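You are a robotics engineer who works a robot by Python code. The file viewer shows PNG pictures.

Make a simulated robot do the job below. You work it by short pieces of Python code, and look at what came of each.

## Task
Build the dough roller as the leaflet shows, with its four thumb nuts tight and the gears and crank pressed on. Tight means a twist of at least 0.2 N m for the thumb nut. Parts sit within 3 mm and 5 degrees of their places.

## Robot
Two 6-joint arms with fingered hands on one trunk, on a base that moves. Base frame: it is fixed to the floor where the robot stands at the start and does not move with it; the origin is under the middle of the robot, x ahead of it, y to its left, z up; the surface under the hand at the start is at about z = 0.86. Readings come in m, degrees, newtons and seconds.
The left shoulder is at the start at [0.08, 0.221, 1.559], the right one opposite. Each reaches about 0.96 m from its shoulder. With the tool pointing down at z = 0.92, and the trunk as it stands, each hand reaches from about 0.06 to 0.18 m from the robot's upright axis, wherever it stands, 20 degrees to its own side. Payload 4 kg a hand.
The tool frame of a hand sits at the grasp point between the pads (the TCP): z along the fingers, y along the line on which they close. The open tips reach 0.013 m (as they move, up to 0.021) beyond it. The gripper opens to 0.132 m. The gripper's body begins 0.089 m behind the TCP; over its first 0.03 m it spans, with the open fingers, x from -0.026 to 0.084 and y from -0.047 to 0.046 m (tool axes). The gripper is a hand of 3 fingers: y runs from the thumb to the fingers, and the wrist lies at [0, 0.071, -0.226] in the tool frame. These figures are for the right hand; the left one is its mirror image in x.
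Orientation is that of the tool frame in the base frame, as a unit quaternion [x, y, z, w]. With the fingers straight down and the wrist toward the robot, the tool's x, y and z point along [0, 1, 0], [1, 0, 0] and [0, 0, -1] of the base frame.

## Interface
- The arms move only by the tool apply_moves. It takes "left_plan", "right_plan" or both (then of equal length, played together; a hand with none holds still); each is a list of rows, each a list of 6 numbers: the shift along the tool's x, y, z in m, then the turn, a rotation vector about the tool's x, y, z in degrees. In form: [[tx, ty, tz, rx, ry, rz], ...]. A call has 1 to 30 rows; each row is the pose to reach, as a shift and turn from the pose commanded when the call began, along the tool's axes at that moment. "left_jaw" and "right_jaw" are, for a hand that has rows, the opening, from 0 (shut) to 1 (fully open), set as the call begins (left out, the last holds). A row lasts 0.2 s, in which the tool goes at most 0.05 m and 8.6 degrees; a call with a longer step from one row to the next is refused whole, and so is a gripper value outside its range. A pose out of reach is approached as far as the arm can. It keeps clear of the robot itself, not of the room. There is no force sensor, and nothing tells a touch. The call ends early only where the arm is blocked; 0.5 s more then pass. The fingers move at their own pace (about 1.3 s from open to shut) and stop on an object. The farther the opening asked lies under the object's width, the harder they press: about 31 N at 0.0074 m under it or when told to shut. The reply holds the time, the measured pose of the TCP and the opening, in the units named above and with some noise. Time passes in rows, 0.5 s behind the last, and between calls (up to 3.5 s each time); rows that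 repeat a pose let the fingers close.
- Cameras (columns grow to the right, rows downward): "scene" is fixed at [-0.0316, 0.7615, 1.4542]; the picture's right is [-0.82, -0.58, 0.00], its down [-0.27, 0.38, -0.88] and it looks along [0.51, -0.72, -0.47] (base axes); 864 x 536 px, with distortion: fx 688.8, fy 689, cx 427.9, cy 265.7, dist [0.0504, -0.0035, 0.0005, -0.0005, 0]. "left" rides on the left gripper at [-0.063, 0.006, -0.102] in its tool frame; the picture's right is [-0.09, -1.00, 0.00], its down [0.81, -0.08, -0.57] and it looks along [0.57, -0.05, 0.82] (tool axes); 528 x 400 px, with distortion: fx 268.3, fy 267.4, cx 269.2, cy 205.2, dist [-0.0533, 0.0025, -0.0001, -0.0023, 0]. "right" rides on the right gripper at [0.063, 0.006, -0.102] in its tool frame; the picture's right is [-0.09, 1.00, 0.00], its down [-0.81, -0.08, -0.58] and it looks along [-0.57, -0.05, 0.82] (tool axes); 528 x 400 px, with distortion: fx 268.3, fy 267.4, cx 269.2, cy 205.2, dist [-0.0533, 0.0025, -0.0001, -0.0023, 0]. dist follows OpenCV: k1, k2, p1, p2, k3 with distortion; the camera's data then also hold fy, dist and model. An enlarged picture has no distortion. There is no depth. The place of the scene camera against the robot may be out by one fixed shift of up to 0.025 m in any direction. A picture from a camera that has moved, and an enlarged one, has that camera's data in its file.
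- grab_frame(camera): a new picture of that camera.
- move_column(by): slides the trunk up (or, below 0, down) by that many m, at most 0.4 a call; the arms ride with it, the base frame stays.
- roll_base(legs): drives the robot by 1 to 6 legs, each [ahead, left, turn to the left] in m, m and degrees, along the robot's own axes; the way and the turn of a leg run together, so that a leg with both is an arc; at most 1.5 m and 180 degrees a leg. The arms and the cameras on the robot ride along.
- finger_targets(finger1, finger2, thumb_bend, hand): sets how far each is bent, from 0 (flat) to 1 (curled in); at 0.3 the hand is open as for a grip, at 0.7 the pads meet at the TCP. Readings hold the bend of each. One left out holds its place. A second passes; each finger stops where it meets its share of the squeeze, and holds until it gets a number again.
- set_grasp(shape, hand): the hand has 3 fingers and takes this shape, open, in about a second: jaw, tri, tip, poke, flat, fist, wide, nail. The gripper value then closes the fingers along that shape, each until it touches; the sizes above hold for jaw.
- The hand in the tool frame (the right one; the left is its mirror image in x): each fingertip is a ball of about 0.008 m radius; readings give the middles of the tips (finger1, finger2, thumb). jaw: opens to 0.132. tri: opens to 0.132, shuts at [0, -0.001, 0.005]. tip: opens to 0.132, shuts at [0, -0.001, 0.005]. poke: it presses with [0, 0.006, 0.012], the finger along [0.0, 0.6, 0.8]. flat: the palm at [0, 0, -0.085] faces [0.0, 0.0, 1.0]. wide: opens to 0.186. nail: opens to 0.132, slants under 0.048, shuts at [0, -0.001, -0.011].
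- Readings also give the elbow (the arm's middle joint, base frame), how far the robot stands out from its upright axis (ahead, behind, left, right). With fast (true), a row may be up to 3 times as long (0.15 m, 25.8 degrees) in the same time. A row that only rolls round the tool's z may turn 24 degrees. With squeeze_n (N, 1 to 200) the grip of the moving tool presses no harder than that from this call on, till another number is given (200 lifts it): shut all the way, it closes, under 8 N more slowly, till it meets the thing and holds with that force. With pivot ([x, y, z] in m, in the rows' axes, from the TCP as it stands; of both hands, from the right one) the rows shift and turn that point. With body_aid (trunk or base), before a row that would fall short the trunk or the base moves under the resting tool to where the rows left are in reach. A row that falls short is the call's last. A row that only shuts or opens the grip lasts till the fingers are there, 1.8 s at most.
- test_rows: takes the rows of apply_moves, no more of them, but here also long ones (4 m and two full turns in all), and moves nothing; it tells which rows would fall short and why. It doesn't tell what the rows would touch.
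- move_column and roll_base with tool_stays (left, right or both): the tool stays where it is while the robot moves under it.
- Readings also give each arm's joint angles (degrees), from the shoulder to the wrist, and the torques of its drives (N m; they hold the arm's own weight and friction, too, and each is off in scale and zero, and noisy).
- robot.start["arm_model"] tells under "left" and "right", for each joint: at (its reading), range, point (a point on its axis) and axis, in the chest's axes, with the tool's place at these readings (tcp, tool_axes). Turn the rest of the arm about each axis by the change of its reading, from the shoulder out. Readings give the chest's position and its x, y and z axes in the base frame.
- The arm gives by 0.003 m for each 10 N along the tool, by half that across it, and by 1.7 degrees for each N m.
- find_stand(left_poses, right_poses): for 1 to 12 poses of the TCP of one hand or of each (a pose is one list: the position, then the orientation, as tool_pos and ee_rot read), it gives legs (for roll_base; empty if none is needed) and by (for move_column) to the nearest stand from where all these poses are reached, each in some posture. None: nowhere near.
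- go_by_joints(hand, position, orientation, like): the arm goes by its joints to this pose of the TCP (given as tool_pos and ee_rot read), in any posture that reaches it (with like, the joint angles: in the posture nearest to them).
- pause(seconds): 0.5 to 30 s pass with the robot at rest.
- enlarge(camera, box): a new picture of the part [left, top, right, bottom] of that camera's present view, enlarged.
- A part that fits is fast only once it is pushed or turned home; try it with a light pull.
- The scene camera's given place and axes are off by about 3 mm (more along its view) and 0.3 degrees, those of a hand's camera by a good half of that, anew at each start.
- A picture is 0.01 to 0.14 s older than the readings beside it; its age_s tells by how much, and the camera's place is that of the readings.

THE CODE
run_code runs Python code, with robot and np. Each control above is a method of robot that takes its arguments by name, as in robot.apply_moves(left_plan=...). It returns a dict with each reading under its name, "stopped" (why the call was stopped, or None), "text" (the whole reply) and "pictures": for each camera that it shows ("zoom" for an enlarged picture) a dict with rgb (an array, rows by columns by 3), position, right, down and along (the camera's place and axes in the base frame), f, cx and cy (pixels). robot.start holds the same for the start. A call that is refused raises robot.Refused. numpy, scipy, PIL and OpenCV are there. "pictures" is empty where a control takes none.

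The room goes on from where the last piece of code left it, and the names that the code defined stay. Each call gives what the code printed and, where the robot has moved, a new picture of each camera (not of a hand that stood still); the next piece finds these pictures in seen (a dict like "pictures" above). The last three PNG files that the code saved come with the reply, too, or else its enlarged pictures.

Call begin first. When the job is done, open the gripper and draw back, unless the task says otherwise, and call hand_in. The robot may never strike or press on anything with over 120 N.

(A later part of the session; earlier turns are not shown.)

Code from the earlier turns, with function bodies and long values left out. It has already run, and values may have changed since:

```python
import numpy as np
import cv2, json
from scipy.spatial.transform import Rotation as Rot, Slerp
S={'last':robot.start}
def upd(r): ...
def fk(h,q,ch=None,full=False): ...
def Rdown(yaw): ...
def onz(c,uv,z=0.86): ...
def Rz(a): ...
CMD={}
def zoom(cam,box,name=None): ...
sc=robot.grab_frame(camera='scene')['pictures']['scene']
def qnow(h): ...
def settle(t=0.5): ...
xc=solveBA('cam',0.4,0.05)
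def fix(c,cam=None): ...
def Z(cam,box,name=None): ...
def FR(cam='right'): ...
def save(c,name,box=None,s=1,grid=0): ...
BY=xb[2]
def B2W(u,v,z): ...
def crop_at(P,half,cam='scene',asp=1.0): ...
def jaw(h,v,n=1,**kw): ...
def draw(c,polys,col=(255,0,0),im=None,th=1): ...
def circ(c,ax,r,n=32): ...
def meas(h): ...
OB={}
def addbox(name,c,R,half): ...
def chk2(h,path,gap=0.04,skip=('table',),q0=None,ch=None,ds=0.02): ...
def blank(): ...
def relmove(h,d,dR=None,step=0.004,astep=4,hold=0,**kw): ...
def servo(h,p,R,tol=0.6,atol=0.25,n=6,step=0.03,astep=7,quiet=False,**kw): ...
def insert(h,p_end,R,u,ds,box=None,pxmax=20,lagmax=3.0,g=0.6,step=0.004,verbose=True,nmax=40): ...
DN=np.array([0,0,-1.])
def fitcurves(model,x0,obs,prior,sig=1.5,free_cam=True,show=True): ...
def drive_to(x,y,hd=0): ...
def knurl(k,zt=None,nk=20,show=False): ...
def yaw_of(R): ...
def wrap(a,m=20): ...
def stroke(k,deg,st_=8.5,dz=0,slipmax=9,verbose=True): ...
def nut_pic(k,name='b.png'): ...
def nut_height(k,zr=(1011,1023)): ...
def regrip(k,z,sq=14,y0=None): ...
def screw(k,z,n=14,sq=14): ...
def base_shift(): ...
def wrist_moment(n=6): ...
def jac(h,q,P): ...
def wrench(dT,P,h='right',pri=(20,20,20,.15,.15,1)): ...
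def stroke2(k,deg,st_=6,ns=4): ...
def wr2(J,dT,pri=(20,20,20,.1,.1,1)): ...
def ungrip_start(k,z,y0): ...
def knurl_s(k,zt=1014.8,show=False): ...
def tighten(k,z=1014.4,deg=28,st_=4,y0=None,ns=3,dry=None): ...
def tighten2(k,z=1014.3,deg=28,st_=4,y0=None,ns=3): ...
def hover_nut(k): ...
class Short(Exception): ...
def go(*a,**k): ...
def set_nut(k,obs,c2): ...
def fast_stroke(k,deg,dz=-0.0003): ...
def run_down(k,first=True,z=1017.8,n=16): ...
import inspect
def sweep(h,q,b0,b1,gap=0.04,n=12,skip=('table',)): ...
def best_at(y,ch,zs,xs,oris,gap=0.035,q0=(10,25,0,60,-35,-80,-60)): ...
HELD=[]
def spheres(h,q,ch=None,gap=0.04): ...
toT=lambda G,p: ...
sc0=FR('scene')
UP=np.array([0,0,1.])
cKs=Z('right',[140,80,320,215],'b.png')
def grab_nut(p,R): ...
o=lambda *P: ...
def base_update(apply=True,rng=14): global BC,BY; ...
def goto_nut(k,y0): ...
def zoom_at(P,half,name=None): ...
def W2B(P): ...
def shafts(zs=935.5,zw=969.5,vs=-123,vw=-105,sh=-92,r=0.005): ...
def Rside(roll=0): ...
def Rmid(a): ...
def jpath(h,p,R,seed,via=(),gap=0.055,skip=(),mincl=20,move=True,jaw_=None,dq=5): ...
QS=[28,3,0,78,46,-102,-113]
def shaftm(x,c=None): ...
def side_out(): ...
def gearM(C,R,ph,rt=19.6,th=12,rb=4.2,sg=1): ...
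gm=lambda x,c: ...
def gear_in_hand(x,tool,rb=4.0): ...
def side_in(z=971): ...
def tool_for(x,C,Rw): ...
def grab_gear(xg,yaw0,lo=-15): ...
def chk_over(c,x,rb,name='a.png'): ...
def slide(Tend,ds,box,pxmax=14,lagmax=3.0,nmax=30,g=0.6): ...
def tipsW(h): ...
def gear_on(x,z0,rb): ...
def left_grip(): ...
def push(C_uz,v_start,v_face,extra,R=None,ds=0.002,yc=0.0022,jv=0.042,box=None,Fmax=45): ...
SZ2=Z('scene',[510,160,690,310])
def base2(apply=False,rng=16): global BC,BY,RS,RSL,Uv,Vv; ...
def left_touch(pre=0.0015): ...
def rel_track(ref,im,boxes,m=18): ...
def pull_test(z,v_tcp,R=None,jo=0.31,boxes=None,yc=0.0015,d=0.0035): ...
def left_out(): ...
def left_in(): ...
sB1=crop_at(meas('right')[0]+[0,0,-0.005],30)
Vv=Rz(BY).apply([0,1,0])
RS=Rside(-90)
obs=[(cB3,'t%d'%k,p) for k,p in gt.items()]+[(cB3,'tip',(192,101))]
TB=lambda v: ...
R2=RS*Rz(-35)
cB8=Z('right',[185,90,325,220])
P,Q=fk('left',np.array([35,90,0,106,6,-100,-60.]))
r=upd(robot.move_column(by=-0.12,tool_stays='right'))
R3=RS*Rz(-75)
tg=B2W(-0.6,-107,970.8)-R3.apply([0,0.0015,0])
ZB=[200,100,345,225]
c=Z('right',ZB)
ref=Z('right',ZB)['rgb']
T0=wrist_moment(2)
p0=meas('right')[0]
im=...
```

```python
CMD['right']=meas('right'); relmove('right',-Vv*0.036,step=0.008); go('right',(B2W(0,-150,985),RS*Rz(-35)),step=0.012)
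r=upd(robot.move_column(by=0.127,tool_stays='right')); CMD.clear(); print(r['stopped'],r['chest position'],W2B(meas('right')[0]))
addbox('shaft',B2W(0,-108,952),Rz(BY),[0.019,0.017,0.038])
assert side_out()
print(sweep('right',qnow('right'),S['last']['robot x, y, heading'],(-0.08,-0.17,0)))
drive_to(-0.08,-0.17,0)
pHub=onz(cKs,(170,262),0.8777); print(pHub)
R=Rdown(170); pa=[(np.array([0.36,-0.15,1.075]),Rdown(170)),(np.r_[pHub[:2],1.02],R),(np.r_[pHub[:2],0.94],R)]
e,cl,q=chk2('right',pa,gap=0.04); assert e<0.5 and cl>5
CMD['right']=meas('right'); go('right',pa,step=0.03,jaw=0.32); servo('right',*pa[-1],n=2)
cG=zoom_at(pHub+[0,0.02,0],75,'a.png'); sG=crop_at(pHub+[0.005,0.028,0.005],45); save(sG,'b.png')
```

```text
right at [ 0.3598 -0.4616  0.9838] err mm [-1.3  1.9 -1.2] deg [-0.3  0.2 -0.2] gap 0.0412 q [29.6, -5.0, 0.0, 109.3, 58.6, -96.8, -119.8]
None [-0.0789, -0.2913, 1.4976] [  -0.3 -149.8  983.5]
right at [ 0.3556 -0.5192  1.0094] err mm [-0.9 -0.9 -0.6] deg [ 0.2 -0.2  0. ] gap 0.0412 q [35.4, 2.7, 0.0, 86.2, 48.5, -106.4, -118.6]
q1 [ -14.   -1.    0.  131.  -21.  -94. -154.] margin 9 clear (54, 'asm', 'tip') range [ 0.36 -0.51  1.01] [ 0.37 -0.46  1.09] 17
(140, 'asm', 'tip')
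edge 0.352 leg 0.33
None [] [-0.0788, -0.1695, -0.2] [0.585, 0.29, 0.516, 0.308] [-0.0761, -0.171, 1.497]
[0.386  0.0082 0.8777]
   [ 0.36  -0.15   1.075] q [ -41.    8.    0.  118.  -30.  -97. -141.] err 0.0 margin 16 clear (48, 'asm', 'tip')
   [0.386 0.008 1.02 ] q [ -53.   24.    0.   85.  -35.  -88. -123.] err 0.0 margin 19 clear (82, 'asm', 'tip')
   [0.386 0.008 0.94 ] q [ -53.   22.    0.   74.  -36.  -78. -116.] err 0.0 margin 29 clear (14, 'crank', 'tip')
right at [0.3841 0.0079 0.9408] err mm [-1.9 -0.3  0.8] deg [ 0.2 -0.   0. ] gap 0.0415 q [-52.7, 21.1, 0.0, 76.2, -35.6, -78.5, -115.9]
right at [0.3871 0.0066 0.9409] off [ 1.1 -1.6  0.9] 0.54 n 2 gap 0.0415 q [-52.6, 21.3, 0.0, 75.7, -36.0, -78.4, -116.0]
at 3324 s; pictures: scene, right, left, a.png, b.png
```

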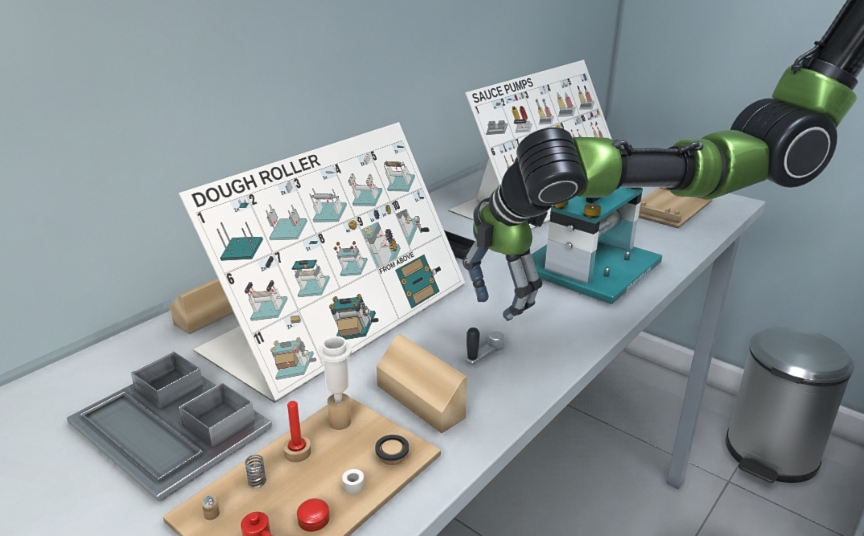

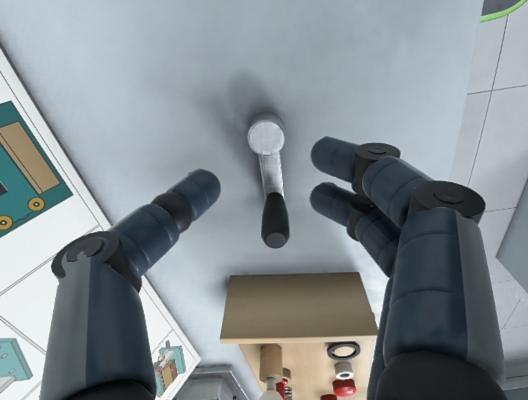

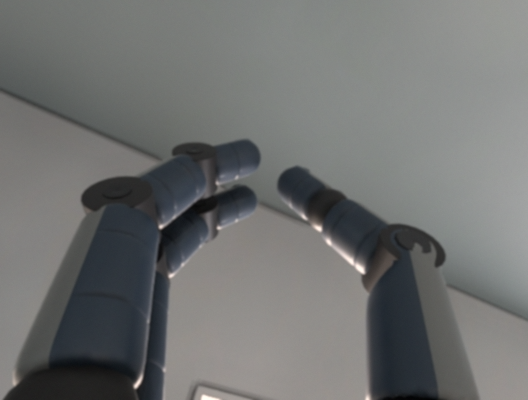

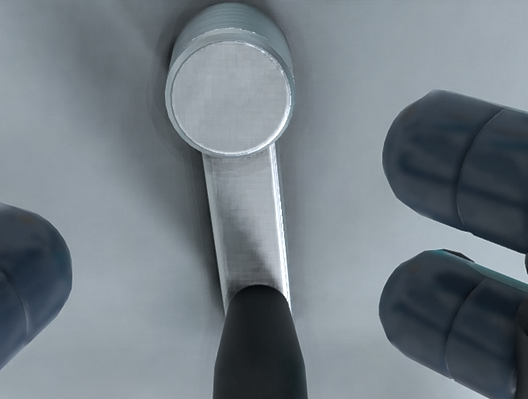

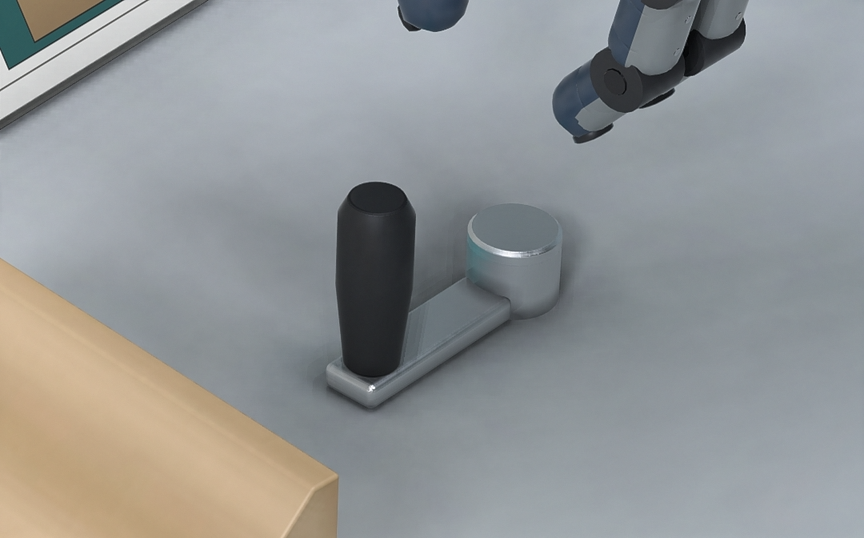

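```python
CR=dict(H=18,r=11,L=58,Hh=56)
def crankM(C,R,ph,H=None,r=None,L=None,Hh=None):
    """C centre of the hub's closed face; R z toward the bore side; arm at angle ph from x"""
    H=H or CR['H']; r=r or CR['r']; L=L or CR['L']; Hh=Hh or CR['Hh']; ax=R.apply([0,0,1]); d=R.apply([np.cos(np.radians(ph)),np.sin(np.radians(ph)),0]); B=C+ax*H/1000
    return dict(c=[C[None]],flat=[circ(C,ax,(r-1)/1000,64)],rim=[circ(C+ax*0.001,ax,r/1000,64)],low=[circ(B,ax,r/1000,64)],bore=[circ(B,ax,0.005,48)],bc=[B[None]],ht=[(B+d*L/1000-ax*Hh/1000)[None]],hb=[circ(B+d*L/1000-ax*0.006,ax,0.0068,32)])
cGf=FR('right')
obs=[(cG,'c',(231,97)),(cG,'flat',(172,97),(290,97),(231,41),(231,152)),(cG,'rim',(166,98),(295,98)),(cG,'low',(228,3)),(cGf,'ht',(275,240)),
 (sG,'c',(514,227)),(sG,'flat',(472,228),(557,228),(514,204),(514,250)),(sG,'low',(530,317)),(sG,'ht',(377,197)),(sG,'hb',(372,376)),(cKs,'ht',(373,245)),(cKs,'c',(170,262))]
R=Rdown(170); xc=fitcurves(lambda x,c:crankM(np.array([x[0],x[1],859.7+x[3]])/1000,R,x[2],*x[3:]),[386,8,180,18,11,58,56],obs,[5,5,10,2,1,3,3])
CR=dict(zip(('H','r','L','Hh'),xc[3:])); blank()
```

```text
Traceback (most recent call last):
  File "code239", line 6, in <module>
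    cGf=FR('right')
  File "code22", line 27, in FR
    def FR(cam='right'): return fix(frame(cam),cam)
                                ~~~^^^^^^^^^^^^^^^^
  File "code22", line 21, in fix
    p,R=avgpose(c); d=setpose(c,p+R@XP,R@XR)
        ~~~~~~~^^^
  File "code22", line 4, in avgpose
    return (p1+np.array(c['position']))/2, Rot.from_matrix([R1,CR(c)]).mean().as_matrix()
                                                               ~~^^^
TypeError: 'dict' object is not callable
at 3324 s; pictures: none, as the robot has not moved
```

```python
import linecache,re
L_=linecache.getlines('code4'); i=[n for n,l in enumerate(L_) if l.startswith('def CR(')][0]; j=i+1
while j<len(L_) and L_[j].startswith(' '): j+=1
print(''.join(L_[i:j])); exec(''.join(L_[i:j]))
CRK=dict(H=18,r=11,L=58,Hh=56)
def crankM(C,R,ph,H=None,r=None,L=None,Hh=None):
    H=H or CRK['H']; r=r or CRK['r']; L=L or CRK['L']; Hh=Hh or CRK['Hh']; ax=R.apply([0,0,1]); d=R.apply([np.cos(np.radians(ph)),np.sin(np.radians(ph)),0]); B=C+ax*H/1000
    return dict(c=[C[None]],flat=[circ(C,ax,(r-1)/1000,64)],rim=[circ(C+ax*0.001,ax,r/1000,64)],low=[circ(B,ax,r/1000,64)],bore=[circ(B,ax,0.005,48)],bc=[B[None]],ht=[(B+d*L/1000-ax*Hh/1000)[None]],hb=[circ(B+d*L/1000-ax*0.006,ax,0.0068,32)])
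cGf=FR('right')
obs=[(cG,'c',(231,97)),(cG,'flat',(172,97),(290,97),(231,41),(231,152)),(cG,'rim',(166,98),(295,98)),(cG,'low',(228,3)),(cGf,'ht',(275,240)),
 (sG,'c',(514,227)),(sG,'flat',(472,228),(557,228),(514,204),(514,250)),(sG,'low',(530,317)),(sG,'ht',(377,197)),(sG,'hb',(372,376)),(cKs,'ht',(373,245)),(cKs,'c',(170,262))]
R=Rdown(170); xc=fitcurves(lambda x,c:crankM(np.array([x[0],x[1],859.7+x[3]])/1000,R,x[2],*x[3:]),[386,8,180,18,11,58,56],obs,[5,5,10,2,1,3,3])
CRK=dict(zip(('H','r','L','Hh'),xc[3:])); blank()
```

```text
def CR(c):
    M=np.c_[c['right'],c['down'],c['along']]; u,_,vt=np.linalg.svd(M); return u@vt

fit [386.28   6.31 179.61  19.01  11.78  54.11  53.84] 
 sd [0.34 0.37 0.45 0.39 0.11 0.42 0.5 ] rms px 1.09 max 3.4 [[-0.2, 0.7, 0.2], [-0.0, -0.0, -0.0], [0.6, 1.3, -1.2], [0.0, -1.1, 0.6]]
at 3324 s; pictures: z.png
```

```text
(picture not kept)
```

```python
Rg=Rdown(170-(xc[2]-180)); tg=np.array([xc[0],xc[1],875.3])/1000-Rg.apply([0,0.0015,0]); OB.pop('crank',None)
servo('right',tg+[0,0,0.025],Rg,n=3,jaw=0.28)
insert('right',tg+[0,0,0.004],Rg,DN,0.006,verbose=False,lagmax=4,step=0.005); insert('right',tg,Rg,DN,0.002,verbose=True,lagmax=2.5)
print('gap',jaw('right',0,squeeze_n=20)); settle(); GRC=meas('right'); print(GRC[0],S['last']['right_fingertips']); CMD['right']=GRC
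c=Z('right',[195,130,345,330],'c.png')
relmove('right',[0,0,0.03],step=0.006); print(S['last']['right_finger_gap'],S['last']['right_fingertips'])
cB1=Z('right',[195,130,345,330],'a.png'); sB1=crop_at(meas('right')[0]+[0.005,0.028,0.005],45); save(sB1,'b.png')
```

```text
right at [0.3886 0.0059 0.9001] off [ 0.8 -0.2 -0.2] 0.21 n 3 gap 0.0372 q [-52.2, 21.4, 0.0, 69.0, -36.6, -72.4, -112.5]
  rem 2.5 lat [1.  0.5 0. ] lag 0.8 slip (0, 0) [14.61, 7.21]
  rem -0.2 lat [-0.4 -0.6  0. ] lag 0.0 slip (0, 0) [15.37, 6.91]
gap 0.0139
[0.3872 0.0059 0.8752] [[0.012, 0.0147, 0.0052], [-0.0125, 0.0155, 0.0052], [0.0002, -0.0135, 0.0035]]
0.0138 [[0.012, 0.0147, 0.0052], [-0.0113, 0.0158, 0.0058], [0.0002, -0.0135, 0.0035]]
Traceback (most recent call last):
  File "code242", line 7, in <module>
    cB1=Z('right',[195,130,345,330],'a.png'); sB1=crop_at(meas('right')[0]+[0.005,0.028,0.005],45); save(sB1,'b.png')
                                                  ~~~~~~~^^^^^^^^^^^^^^^^^^^^^^^^^^^^^^^^^^^^^^^^^
  File "code26", line 7, in crop_at
    c0=fix(sc,'scene') if cam=='scene' else FR(cam)
       ~~~^^^^^^^^^^^^
  File "code22", line 18, in fix
    d=setpose(c,c['position']+xc[6:9]/1000,CR(c)@Rot.from_rotvec(xc[9:12],degrees=True).as_matrix())
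                                                 ~~~~~~~~~~~~~~~^^^^^^^^^^^^^^^^^^^^^^^
ValueError: Expected `rot_vec` to have shape (3,) or (N, 3), got (0,)
at 3335 s; pictures: scene, right, c.png, a.png
```

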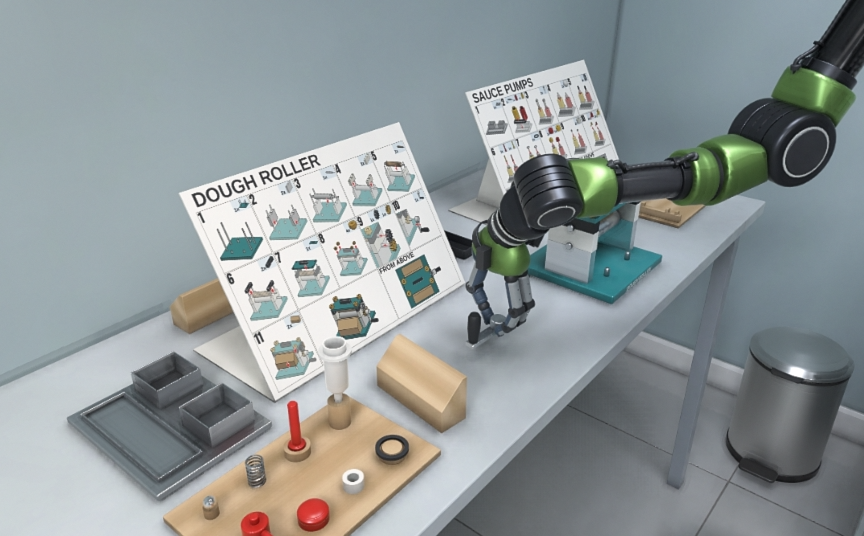

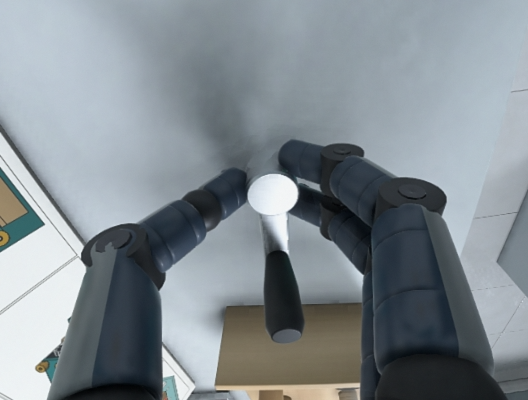

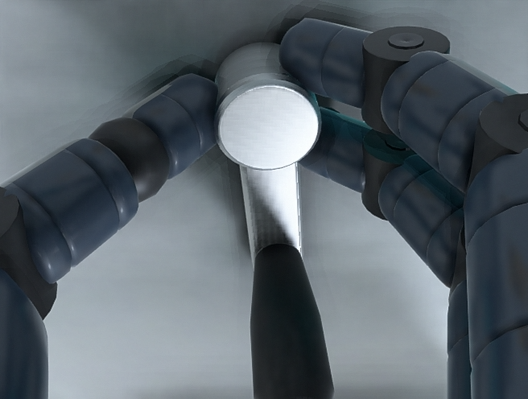

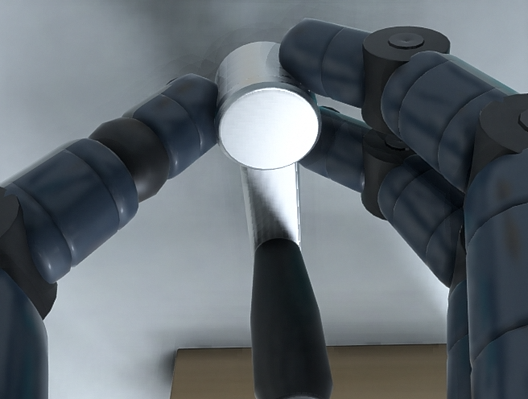

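```python
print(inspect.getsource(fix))
xcr=xc.copy()
raw=zoom('scene',[510,160,690,310])
dp=(np.array(SZ2['position'])-np.array(raw['position']))*1000; dr=Rot.from_matrix(CR(raw).T@CR(SZ2)).as_rotvec(degrees=True); print(dp,dr)
dp0=(np.array(sc0['position'])-np.array(sc['position']))*1000; dr0=Rot.from_matrix(CR(sc).T@CR(sc0)).as_rotvec(degrees=True); print(dp0,dr0)
xc=np.r_[np.zeros(6),dp0,dr0]
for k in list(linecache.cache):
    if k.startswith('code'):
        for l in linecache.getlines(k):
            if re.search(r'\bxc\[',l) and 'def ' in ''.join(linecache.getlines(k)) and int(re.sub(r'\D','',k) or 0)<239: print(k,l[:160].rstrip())
t=Z('scene',[510,160,690,310]); print(np.abs(CR(t)-CR(SZ2)).max(),np.abs(t['position']-SZ2['position']).max())
sB1=crop_at(meas('right')[0]+[0.005,0.028,0.005],45); save(sB1,'b.png'); cB1=Z('right',[150,130,420,350],'a.png')
```

```text
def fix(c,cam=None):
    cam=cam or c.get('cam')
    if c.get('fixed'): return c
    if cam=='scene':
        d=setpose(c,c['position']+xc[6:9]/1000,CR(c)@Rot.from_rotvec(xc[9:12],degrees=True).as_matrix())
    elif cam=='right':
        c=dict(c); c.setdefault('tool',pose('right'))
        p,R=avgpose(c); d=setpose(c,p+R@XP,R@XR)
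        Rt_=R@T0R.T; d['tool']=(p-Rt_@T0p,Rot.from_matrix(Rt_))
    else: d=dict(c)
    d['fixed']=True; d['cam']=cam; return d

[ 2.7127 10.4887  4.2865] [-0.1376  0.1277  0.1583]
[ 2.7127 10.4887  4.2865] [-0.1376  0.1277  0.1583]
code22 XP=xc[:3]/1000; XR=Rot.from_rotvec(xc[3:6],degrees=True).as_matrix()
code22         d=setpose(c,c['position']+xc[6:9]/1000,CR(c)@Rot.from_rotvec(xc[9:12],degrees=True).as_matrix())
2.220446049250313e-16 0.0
at 3335 s; pictures: b.png, a.png
```

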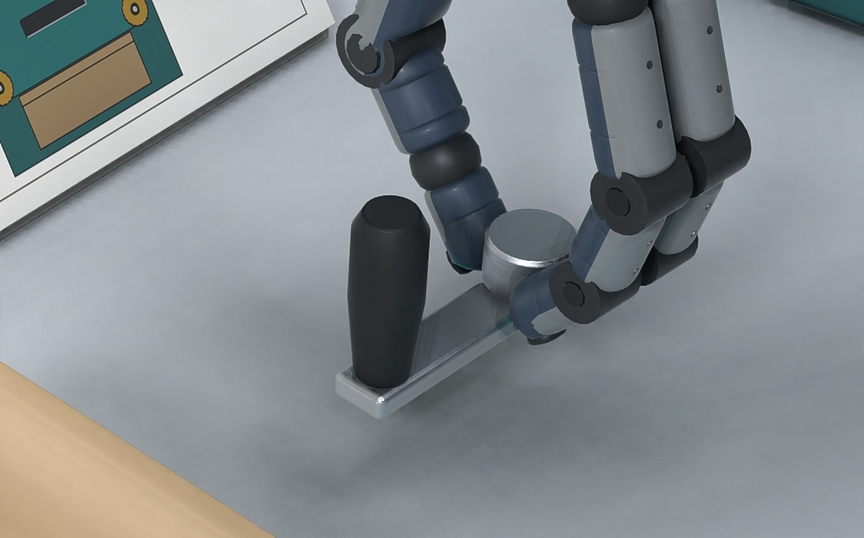

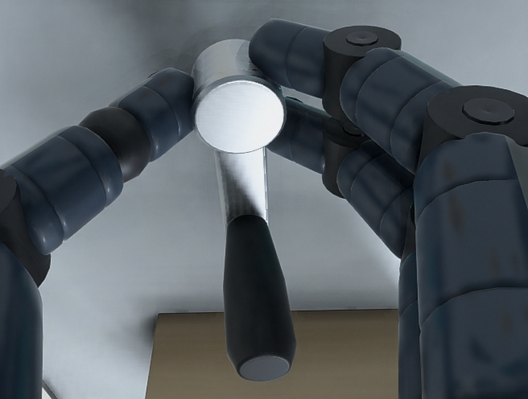

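```python
HELD[:]=[(np.array([0,0.002,0.006]),0.014),(np.array([-0.054,0.002,0.008]),0.012),(np.array([-0.054,0.002,-0.03]),0.011)]
CMD['right']=meas('right'); p,R=meas('right')
pa=[(np.r_[p[:2],1.03],R),(np.array([0.36,-0.15,1.08]),Rdown(170)),(np.array([0.372,-0.337,1.085]),Rdown(160))]
e,cl,q=chk2('right',pa,gap=0.015); assert e<0.5 and cl>15
go('right',pa,step=0.03); print(sweep('right',qnow('right'),S['last']['robot x, y, heading'],(-0.08,-0.295,0),gap=0.015))
drive_to(-0.08,-0.297,0)
assert jpath('right',B2W(0,-205,1010),RS*Rz(-10),QS,via=[[14,0,0,120,5,-105,-125]],gap=0.015)
go('right',(B2W(0,-190,1015),RS),step=0.02); settle()
print(S['last']['right_fingertips'],S['last']['right_finger_gap']); base_update()
cB2=Z('right',[170,125,400,355],'a.png'); sB2=crop_at(meas('right')[0]+[0.025,0,0],45); save(sB2,'b.png')
```

```text
[0.39  0.005 1.03 ] q [ -52.   24.    0.   87.  -34.  -89. -125.] err 0.0 margin 26 clear (80, 'wedge1', 'held')
   [ 0.36 -0.15  1.08] q [ -41.    8.    0.  119.  -30.  -97. -141.] err 0.0 margin 18 clear (73, 'asm', 'tip')
   [ 0.372 -0.337  1.085] q [ -14.   -1.    0.  131.  -21.  -94. -154.] err 0.0 margin 16 clear (44, 'asm', 'held')
right at [ 0.3678 -0.3377  1.0855] err mm [-4.2 -0.7  0.5] deg [ 0.4 -0.2 -0. ] gap 0.014 q [-14.1, -2.4, 0.0, 132.4, -20.9, -94.6, -154.2]
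(132, 'asm', 'held')
edge 0.342 leg 0.203
None [] [-0.0836, -0.2991, 0.1] [0.584, 0.29, 0.52, 0.304] [-0.0778, -0.2927, 1.4973]
q1 [  35.    3.    0.   85.   48. -106. -118.] margin 9 clear (37, 'asm', 'held') range [ 0.36 -0.52  1.01] [ 0.37 -0.47  1.07] 17
right at [ 0.3583 -0.5024  1.0135] err mm [ 0.5  1.  -1.5] deg [-0.2  0.3  0.3] gap 0.0136 q [32.1, 3.0, 0.0, 86.7, 46.4, -110.5, -108.7]
[[0.0121, 0.0133, 0.005], [-0.0125, 0.0137, 0.0052], [0.0011, -0.0146, 0.0047]] 0.0136
base dx,dy,deg [ 0.16  0.61 -0.05] res [0.  0.2 0.2 0.2 0.2]
at 3348 s; pictures: scene, right, left, a.png, b.png
```

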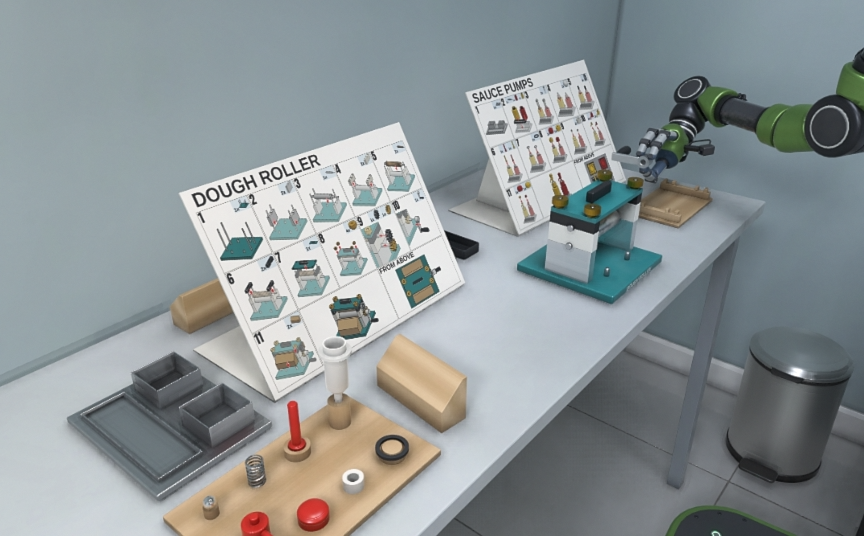

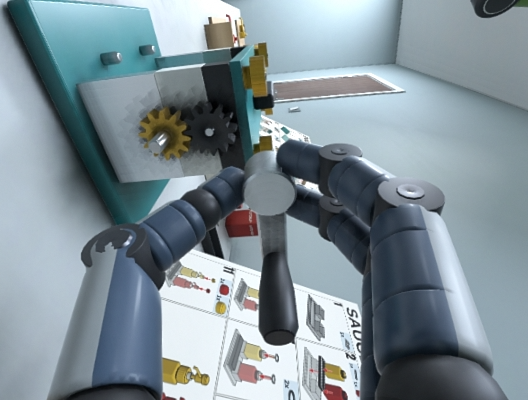

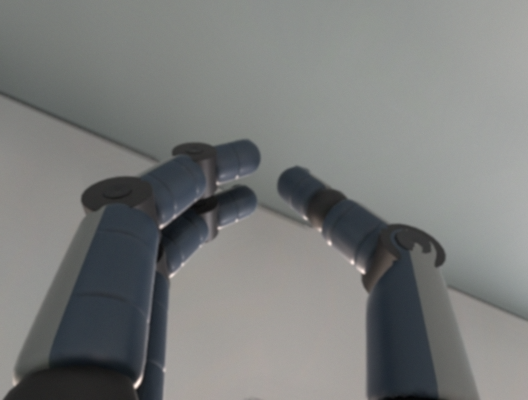

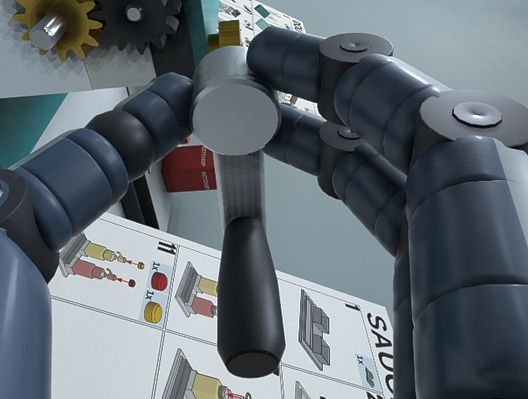

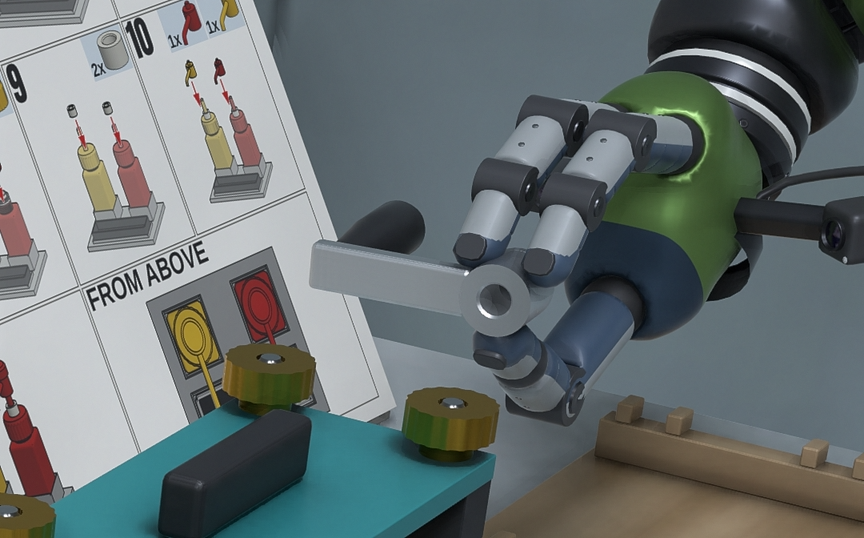

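```python
cB3=Z('right',[220,135,320,225],'a.png'); sB3=crop_at(meas('right')[0]+[0.022,0.01,0],28); save(sB3,'b.png')
```

```text
at 3348 s; pictures: a.png, b.png
```

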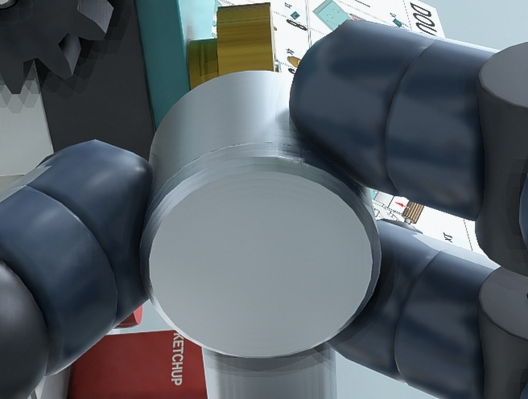

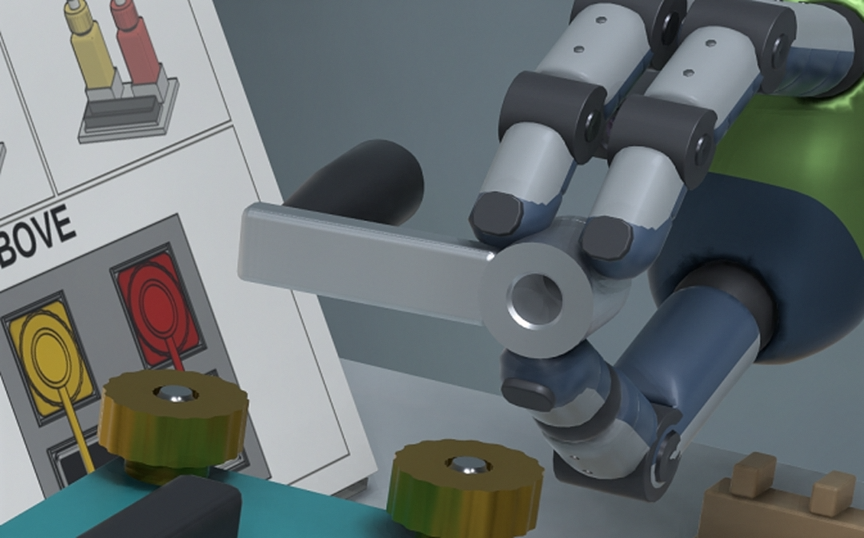

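```python
def crank_in_hand(x,tool):
    p,R=tool; return crankM(p+R.apply(np.array(x[:3])/1000),R*Rot.from_rotvec([x[3],x[4],0],degrees=True),x[5],r=x[6],H=x[7])
obs=[(cB3,'flat',(149,262),(371,262),(260,171),(260,356),(180,198),(340,326)),(cB3,'rim',(141,250),(380,260)),(cB3,'low',(245,70),(185,90),(160,128)),(cB2,'ht',(252,363)),
 (sB3,'bc',(535,300)),(sB3,'low',(479,300),(591,300),(535,242),(535,358))]
xK=fitcurves(lambda x,c:crank_in_hand(x,cB3['tool']),[0,2,-3,0,0,180,11.9,19],obs,[3,3,3,6,6,8,0.2,0.6])
M=crank_in_hand(xK,cB3['tool']); L=M['flat']+M['rim']+M['low']+M['bore']; save(np.hstack([draw(cB3,L)[:399],draw(sB3,L)[100:499,330:730]]),'c.png')
Uv=Rz(BY).apply([1,0,0]); Vv=Rz(BY).apply([0,1,0]); RS=Rside(-90); RSL=Rot.from_matrix(np.c_[Uv,UP,-Vv])
TK=lambda v,u=0.4,z=937.5:tool_for(xK,B2W(u,v-xK[7],z),RS)   # v of the bore face
T=TK(-131.5); pa=[(T[0]+[0,0,0.045]-Vv*0.01,T[1]),(T[0]+[0,0,0.015]-Vv*0.003,T[1]),T]
e,cl,q=chk2('right',pa,gap=0.014,skip=('shaft',)); assert e<0.5 and cl>5
CMD['right']=meas('right'); go('right',pa[:2],step=0.015); servo('right',*T,n=3)
cB4=Z('right',[195,90,345,225],'a.png'); print(S['last']['right_fingertips'])
M=crank_in_hand(xK,cB4['tool']); Gm=gear_on([0.4,-103,0,14.7,-122.7],937.5,5)
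im=draw(cB4,M['flat']+M['low']+M['bore'],col=(0,255,0)); im=draw(cB4,Gm['tips']+[circ(B2W(0.4,-122,937.5),Vv,0.005)],im=im); save(cv2.resize(im,None,fx=2,fy=2,interpolation=cv2.INTER_CUBIC),'b.png')
```

```text
fit [  0.66   2.08  -4.49   1.26   0.99 180.92  11.81  19.87] 
 sd [0.5  0.41 0.55 0.67 0.66 0.9  0.08 0.42] rms px 1.05 max 3.0 [[0.0, 0.0, -0.3], [-0.0, 0.1, 0.0], [0.1, -0.3, 1.0]]
   [ 0.362 -0.47   0.981] q [  28.    2.    0.   81.   48. -102. -109.] err 0.0 margin 7 clear (43, 'asm', 'held')
   [ 0.362 -0.463  0.951] q [  27.    3.    0.   75.   47.  -98. -113.] err 0.0 margin 15 clear (22, 'cradle', 'palm')
   [ 0.362 -0.46   0.936] q [  26.    4.    0.   71.   47.  -96. -115.] err 0.0 margin 19 clear (7, 'cradle', 'palm')
right at [ 0.3607 -0.461   0.951 ] err mm [-1.4  2.3  0.5] deg [-0.3 -0.2 -0.2] gap 0.0136 q [27.1, 1.8, 0.0, 76.7, 47.3, -98.4, -112.6]
right at [ 0.3626 -0.4598  0.9376] off [0.3 0.5 2.1] 0.22 n 3 gap 0.0136 q [26.7, 2.9, 0.0, 72.7, 47.2, -96.5, -114.7]
[[0.0121, 0.0133, 0.005], [-0.0125, 0.0137, 0.0052], [0.0011, -0.0146, 0.0047]]
at 3353 s; pictures: scene, right, c.png, a.png, b.png
```

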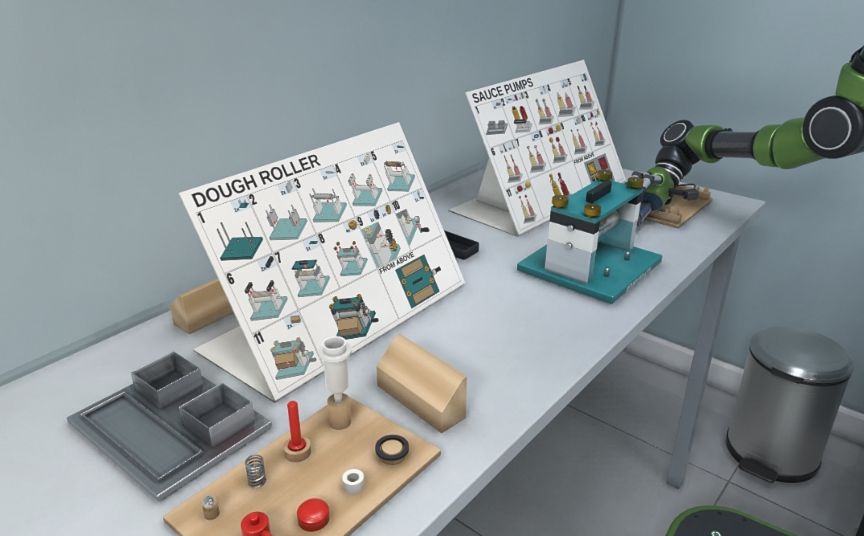

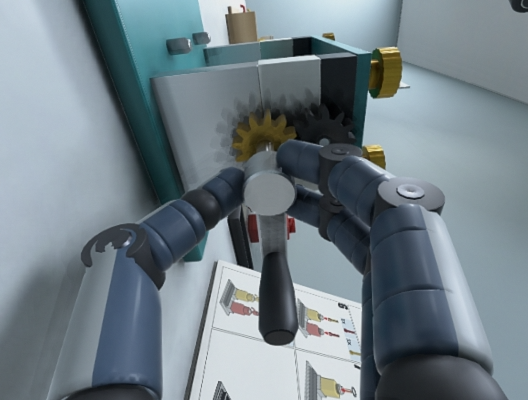

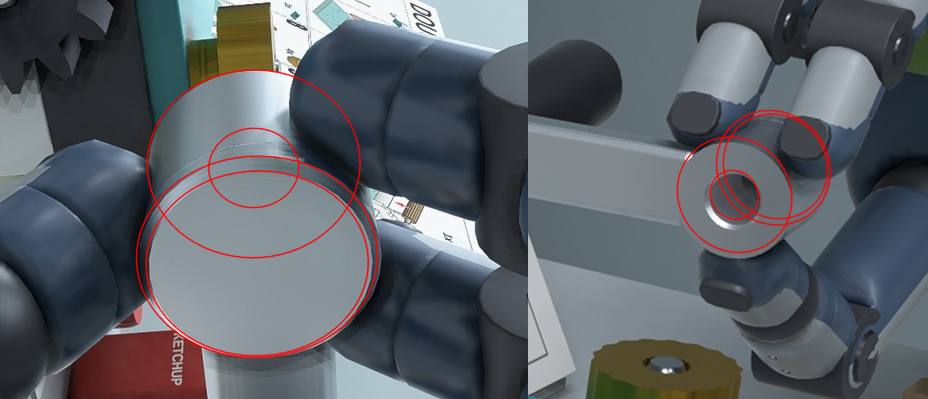

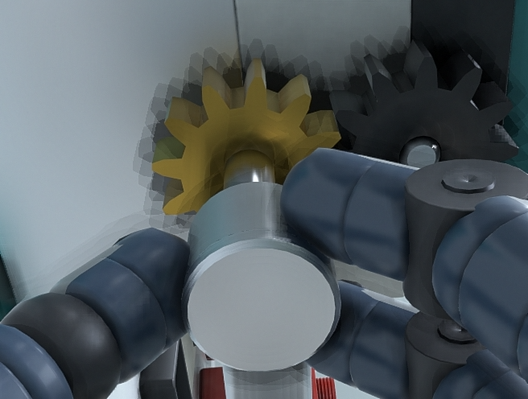

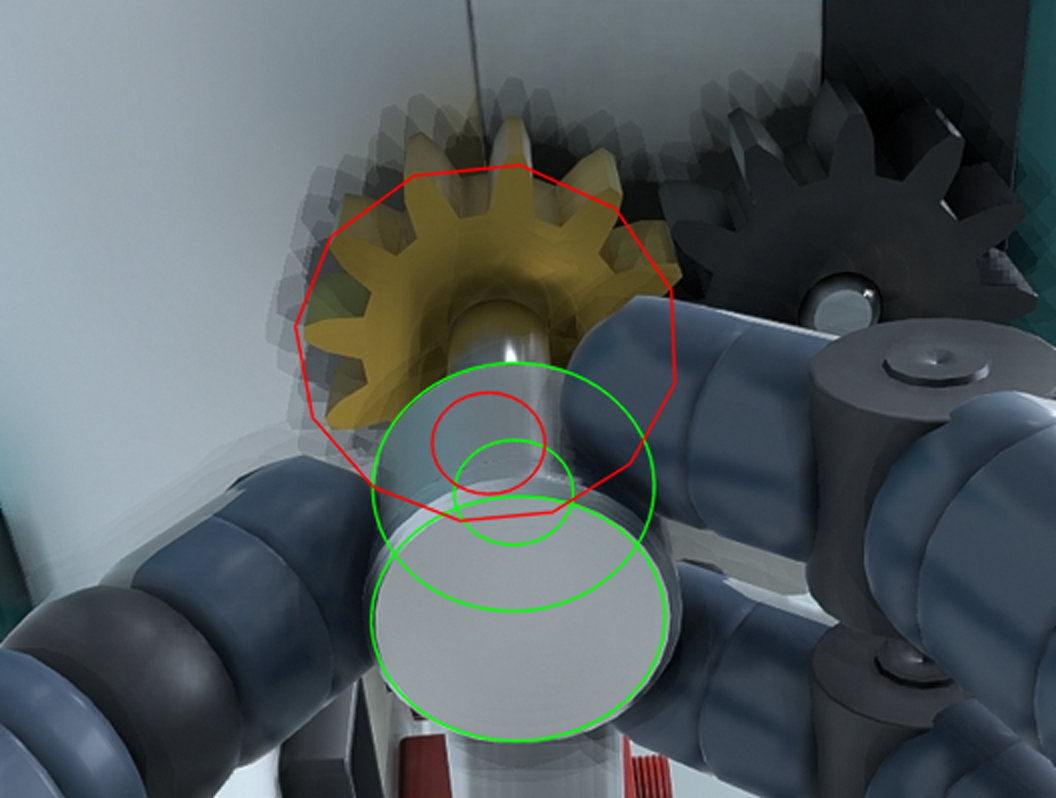

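```python
servo('right',*TK(-127,z=937.8),n=4,tol=0.5)
GBOX=[240,160,298,225]
ok=slide(TK(-103,z=937.8),0.0022,GBOX,pxmax=16,lagmax=4.5)
cB5=Z('right',[195,90,345,225],'a.png'); print(S['last']['right_fingertips'],S['last']['right_finger_gap'],W2B(crank_in_hand(xK,cB5['tool'])['bc'][0][0]),base2())
```

```text
right at [ 0.3615 -0.4561  0.935 ] off [-1.2 -0.3 -0.8] 0.21 n 4 gap 0.0141 q [26.2, 2.6, 0.0, 72.9, 47.2, -96.2, -114.3]
  rem 21.4 lat [-0.6  0.3] lag -0.8 slip (0, 0, 0.93) F [ 0. -1.  0.]
  rem 20.4 lat [-1.  -0.7] lag 0.4 slip (0, 0, 0.84) F [-0.  0.  0.]
  rem 18.5 lat [ 0.2 -1.3] lag 0.7 slip (-1, 2, 0.68) F [1. 0. 0.]
  rem 16.7 lat [0.3 0. ] lag 1.1 slip (-2, 2, 0.61) F [2. 2. 2.]
  rem 15.4 lat [ 0.4 -0.1] lag 2.1 slip (-3, 3, 0.64) F [0. 1. 2.]
  rem 11.4 lat [0.1 0.5] lag 0.3 slip (-3, 2, 0.6) F [2. 1. 2.]
  rem 8.9 lat [-0.9 -0.6] lag -0.0 slip (-3, 5, 0.59) F [ 1. -0.  1.]
  rem 8.8 lat [-1.1 -0.6] lag 2.0 slip (5, 7, 0.4) F [1. 3. 2.]
  rem 8.6 lat [-0.2 -0.4] lag 4.1 slip (3, 6, 0.4) F [6. 6. 1.]
  rem 7.2 lat [ 0.8 -0.1] lag 4.8 slip (14, 4, 0.41) F [ 7. 10.  1.]
  guard stop
[[0.0119, 0.012, 0.0039], [-0.0126, 0.0125, 0.0038], [-0.0008, -0.0115, 0.002]] 0.014 [   1.1 -110.1  937.8] (array([ 0.03, -0.05, -0.02]), array([0.1, 0. , 0. , 0.3, 0. , 0.1]))
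at 3372 s; pictures: scene, right, left, a.png
```

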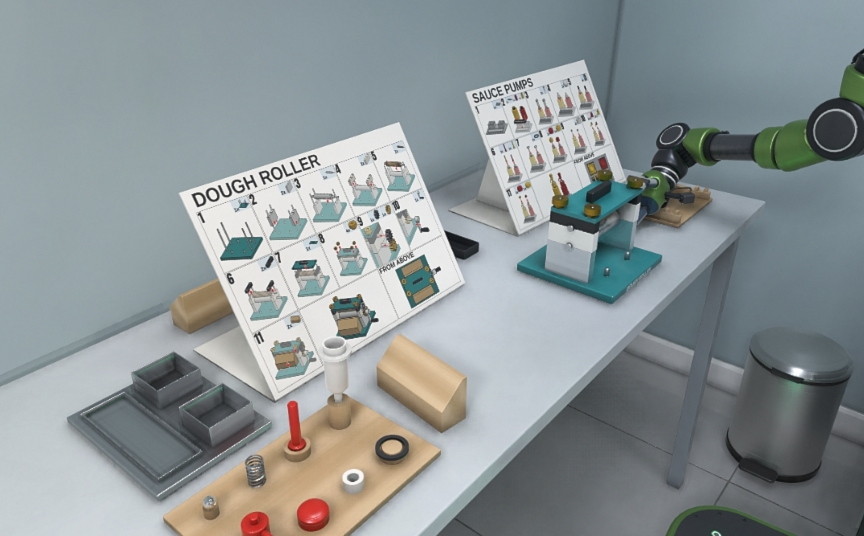

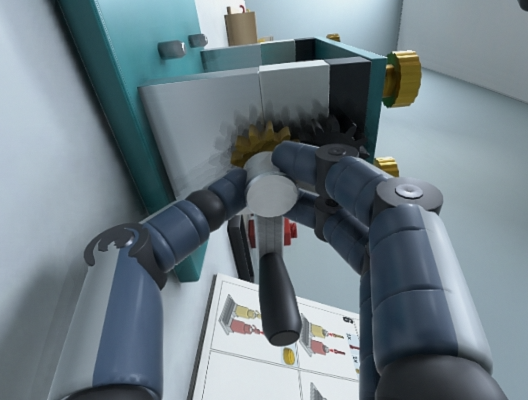

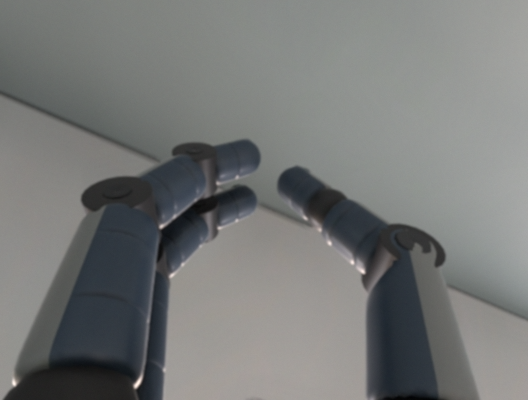

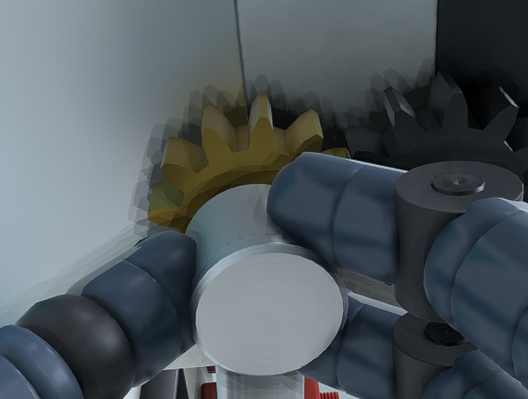

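```python
relmove('right',-Vv*0.004-Uv*0.002); settle(); print(W2B(meas('right')[0]),S['last']['right_fingertips'])
jaw('right',0,squeeze_n=2); settle(); settle(); print(S['last']['right_finger_gap'])
c=Z('right',[170,100,400,355],'b.png')
jaw('right',0.2,n=2); settle(); settle(); print(S['last']['right_fingertips'])
c=Z('right',[150,100,380,355],'a.png')
s=Z('scene',[390,245,450,312],'c.png')
```

```text
[   1.7 -126.4  936.2] [[0.0119, 0.012, 0.0039], [-0.0126, 0.0125, 0.0038], [0.0006, -0.0123, 0.0027]]
0.0131
[[0.0126, 0.0205, 0.0054], [-0.0115, 0.0211, 0.0051], [0.0, -0.0235, 0.0039]]
at 3378 s; pictures: scene, right, left, b.png, a.png, c.png
```

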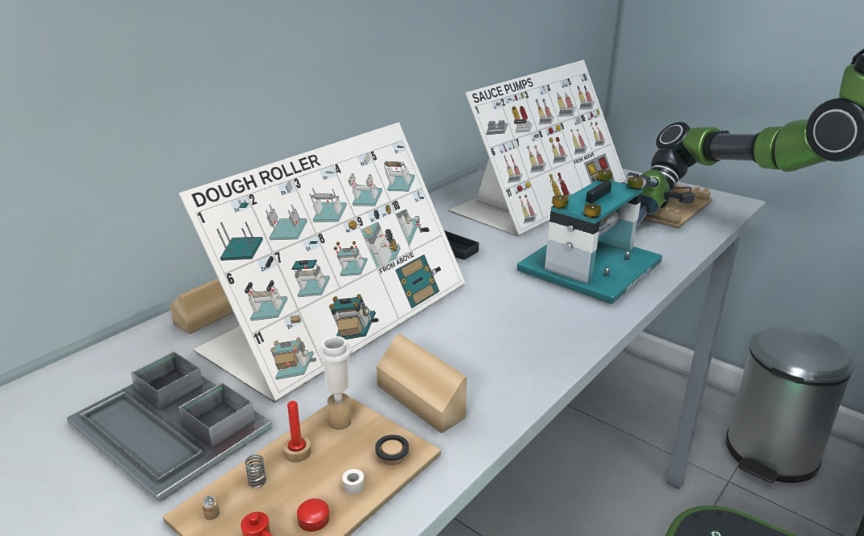

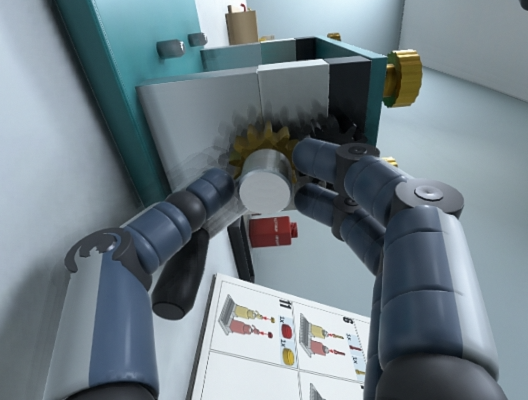

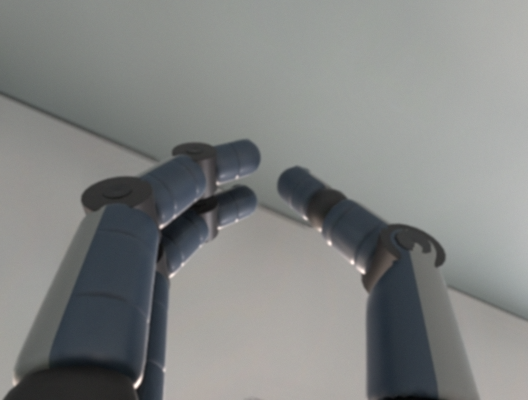

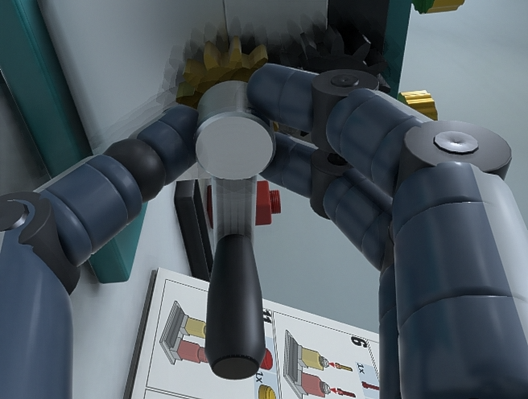

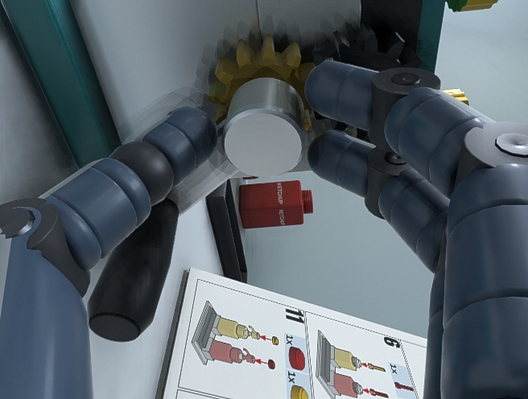

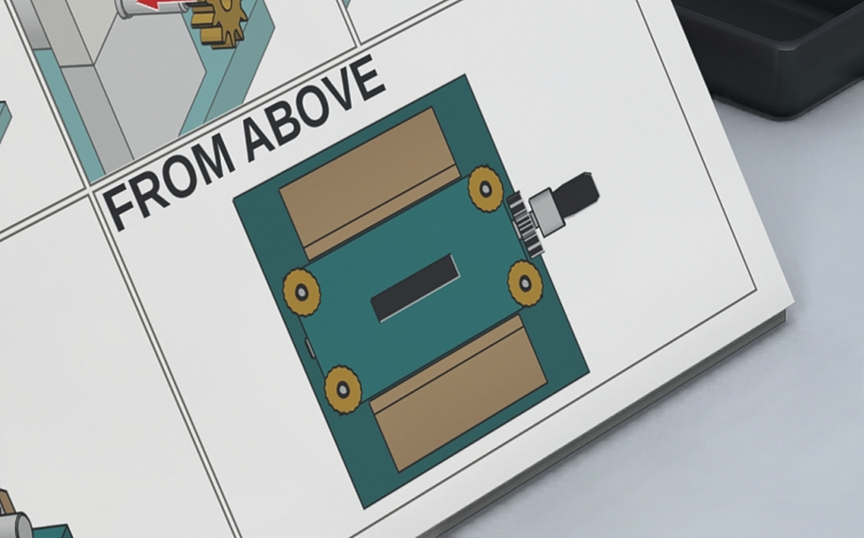

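```python
HELD[:]=[]
CMD['right']=meas('right'); go('right',(B2W(0.5,-149,938),RS*Rz(6)),step=0.002,astep=1); settle()
c=Z('right',[110,70,380,300],'b.png')
jaw('right',0.12,n=3); settle(); print(W2B(meas('right')[0]))
cB6=Z('right',[110,70,380,300],'a.png')
```

```text
right at [ 0.3604 -0.4623  0.9382] err mm [-1.2  0.1  0.2] deg [ 0.2 -0.  -0.2] gap 0.0256 q [26.5, 4.0, 0.0, 72.4, 44.6, -100.5, -110.2]
[  -0.6 -149.6  938.4]
at 3383 s; pictures: scene, right, b.png, a.png
```

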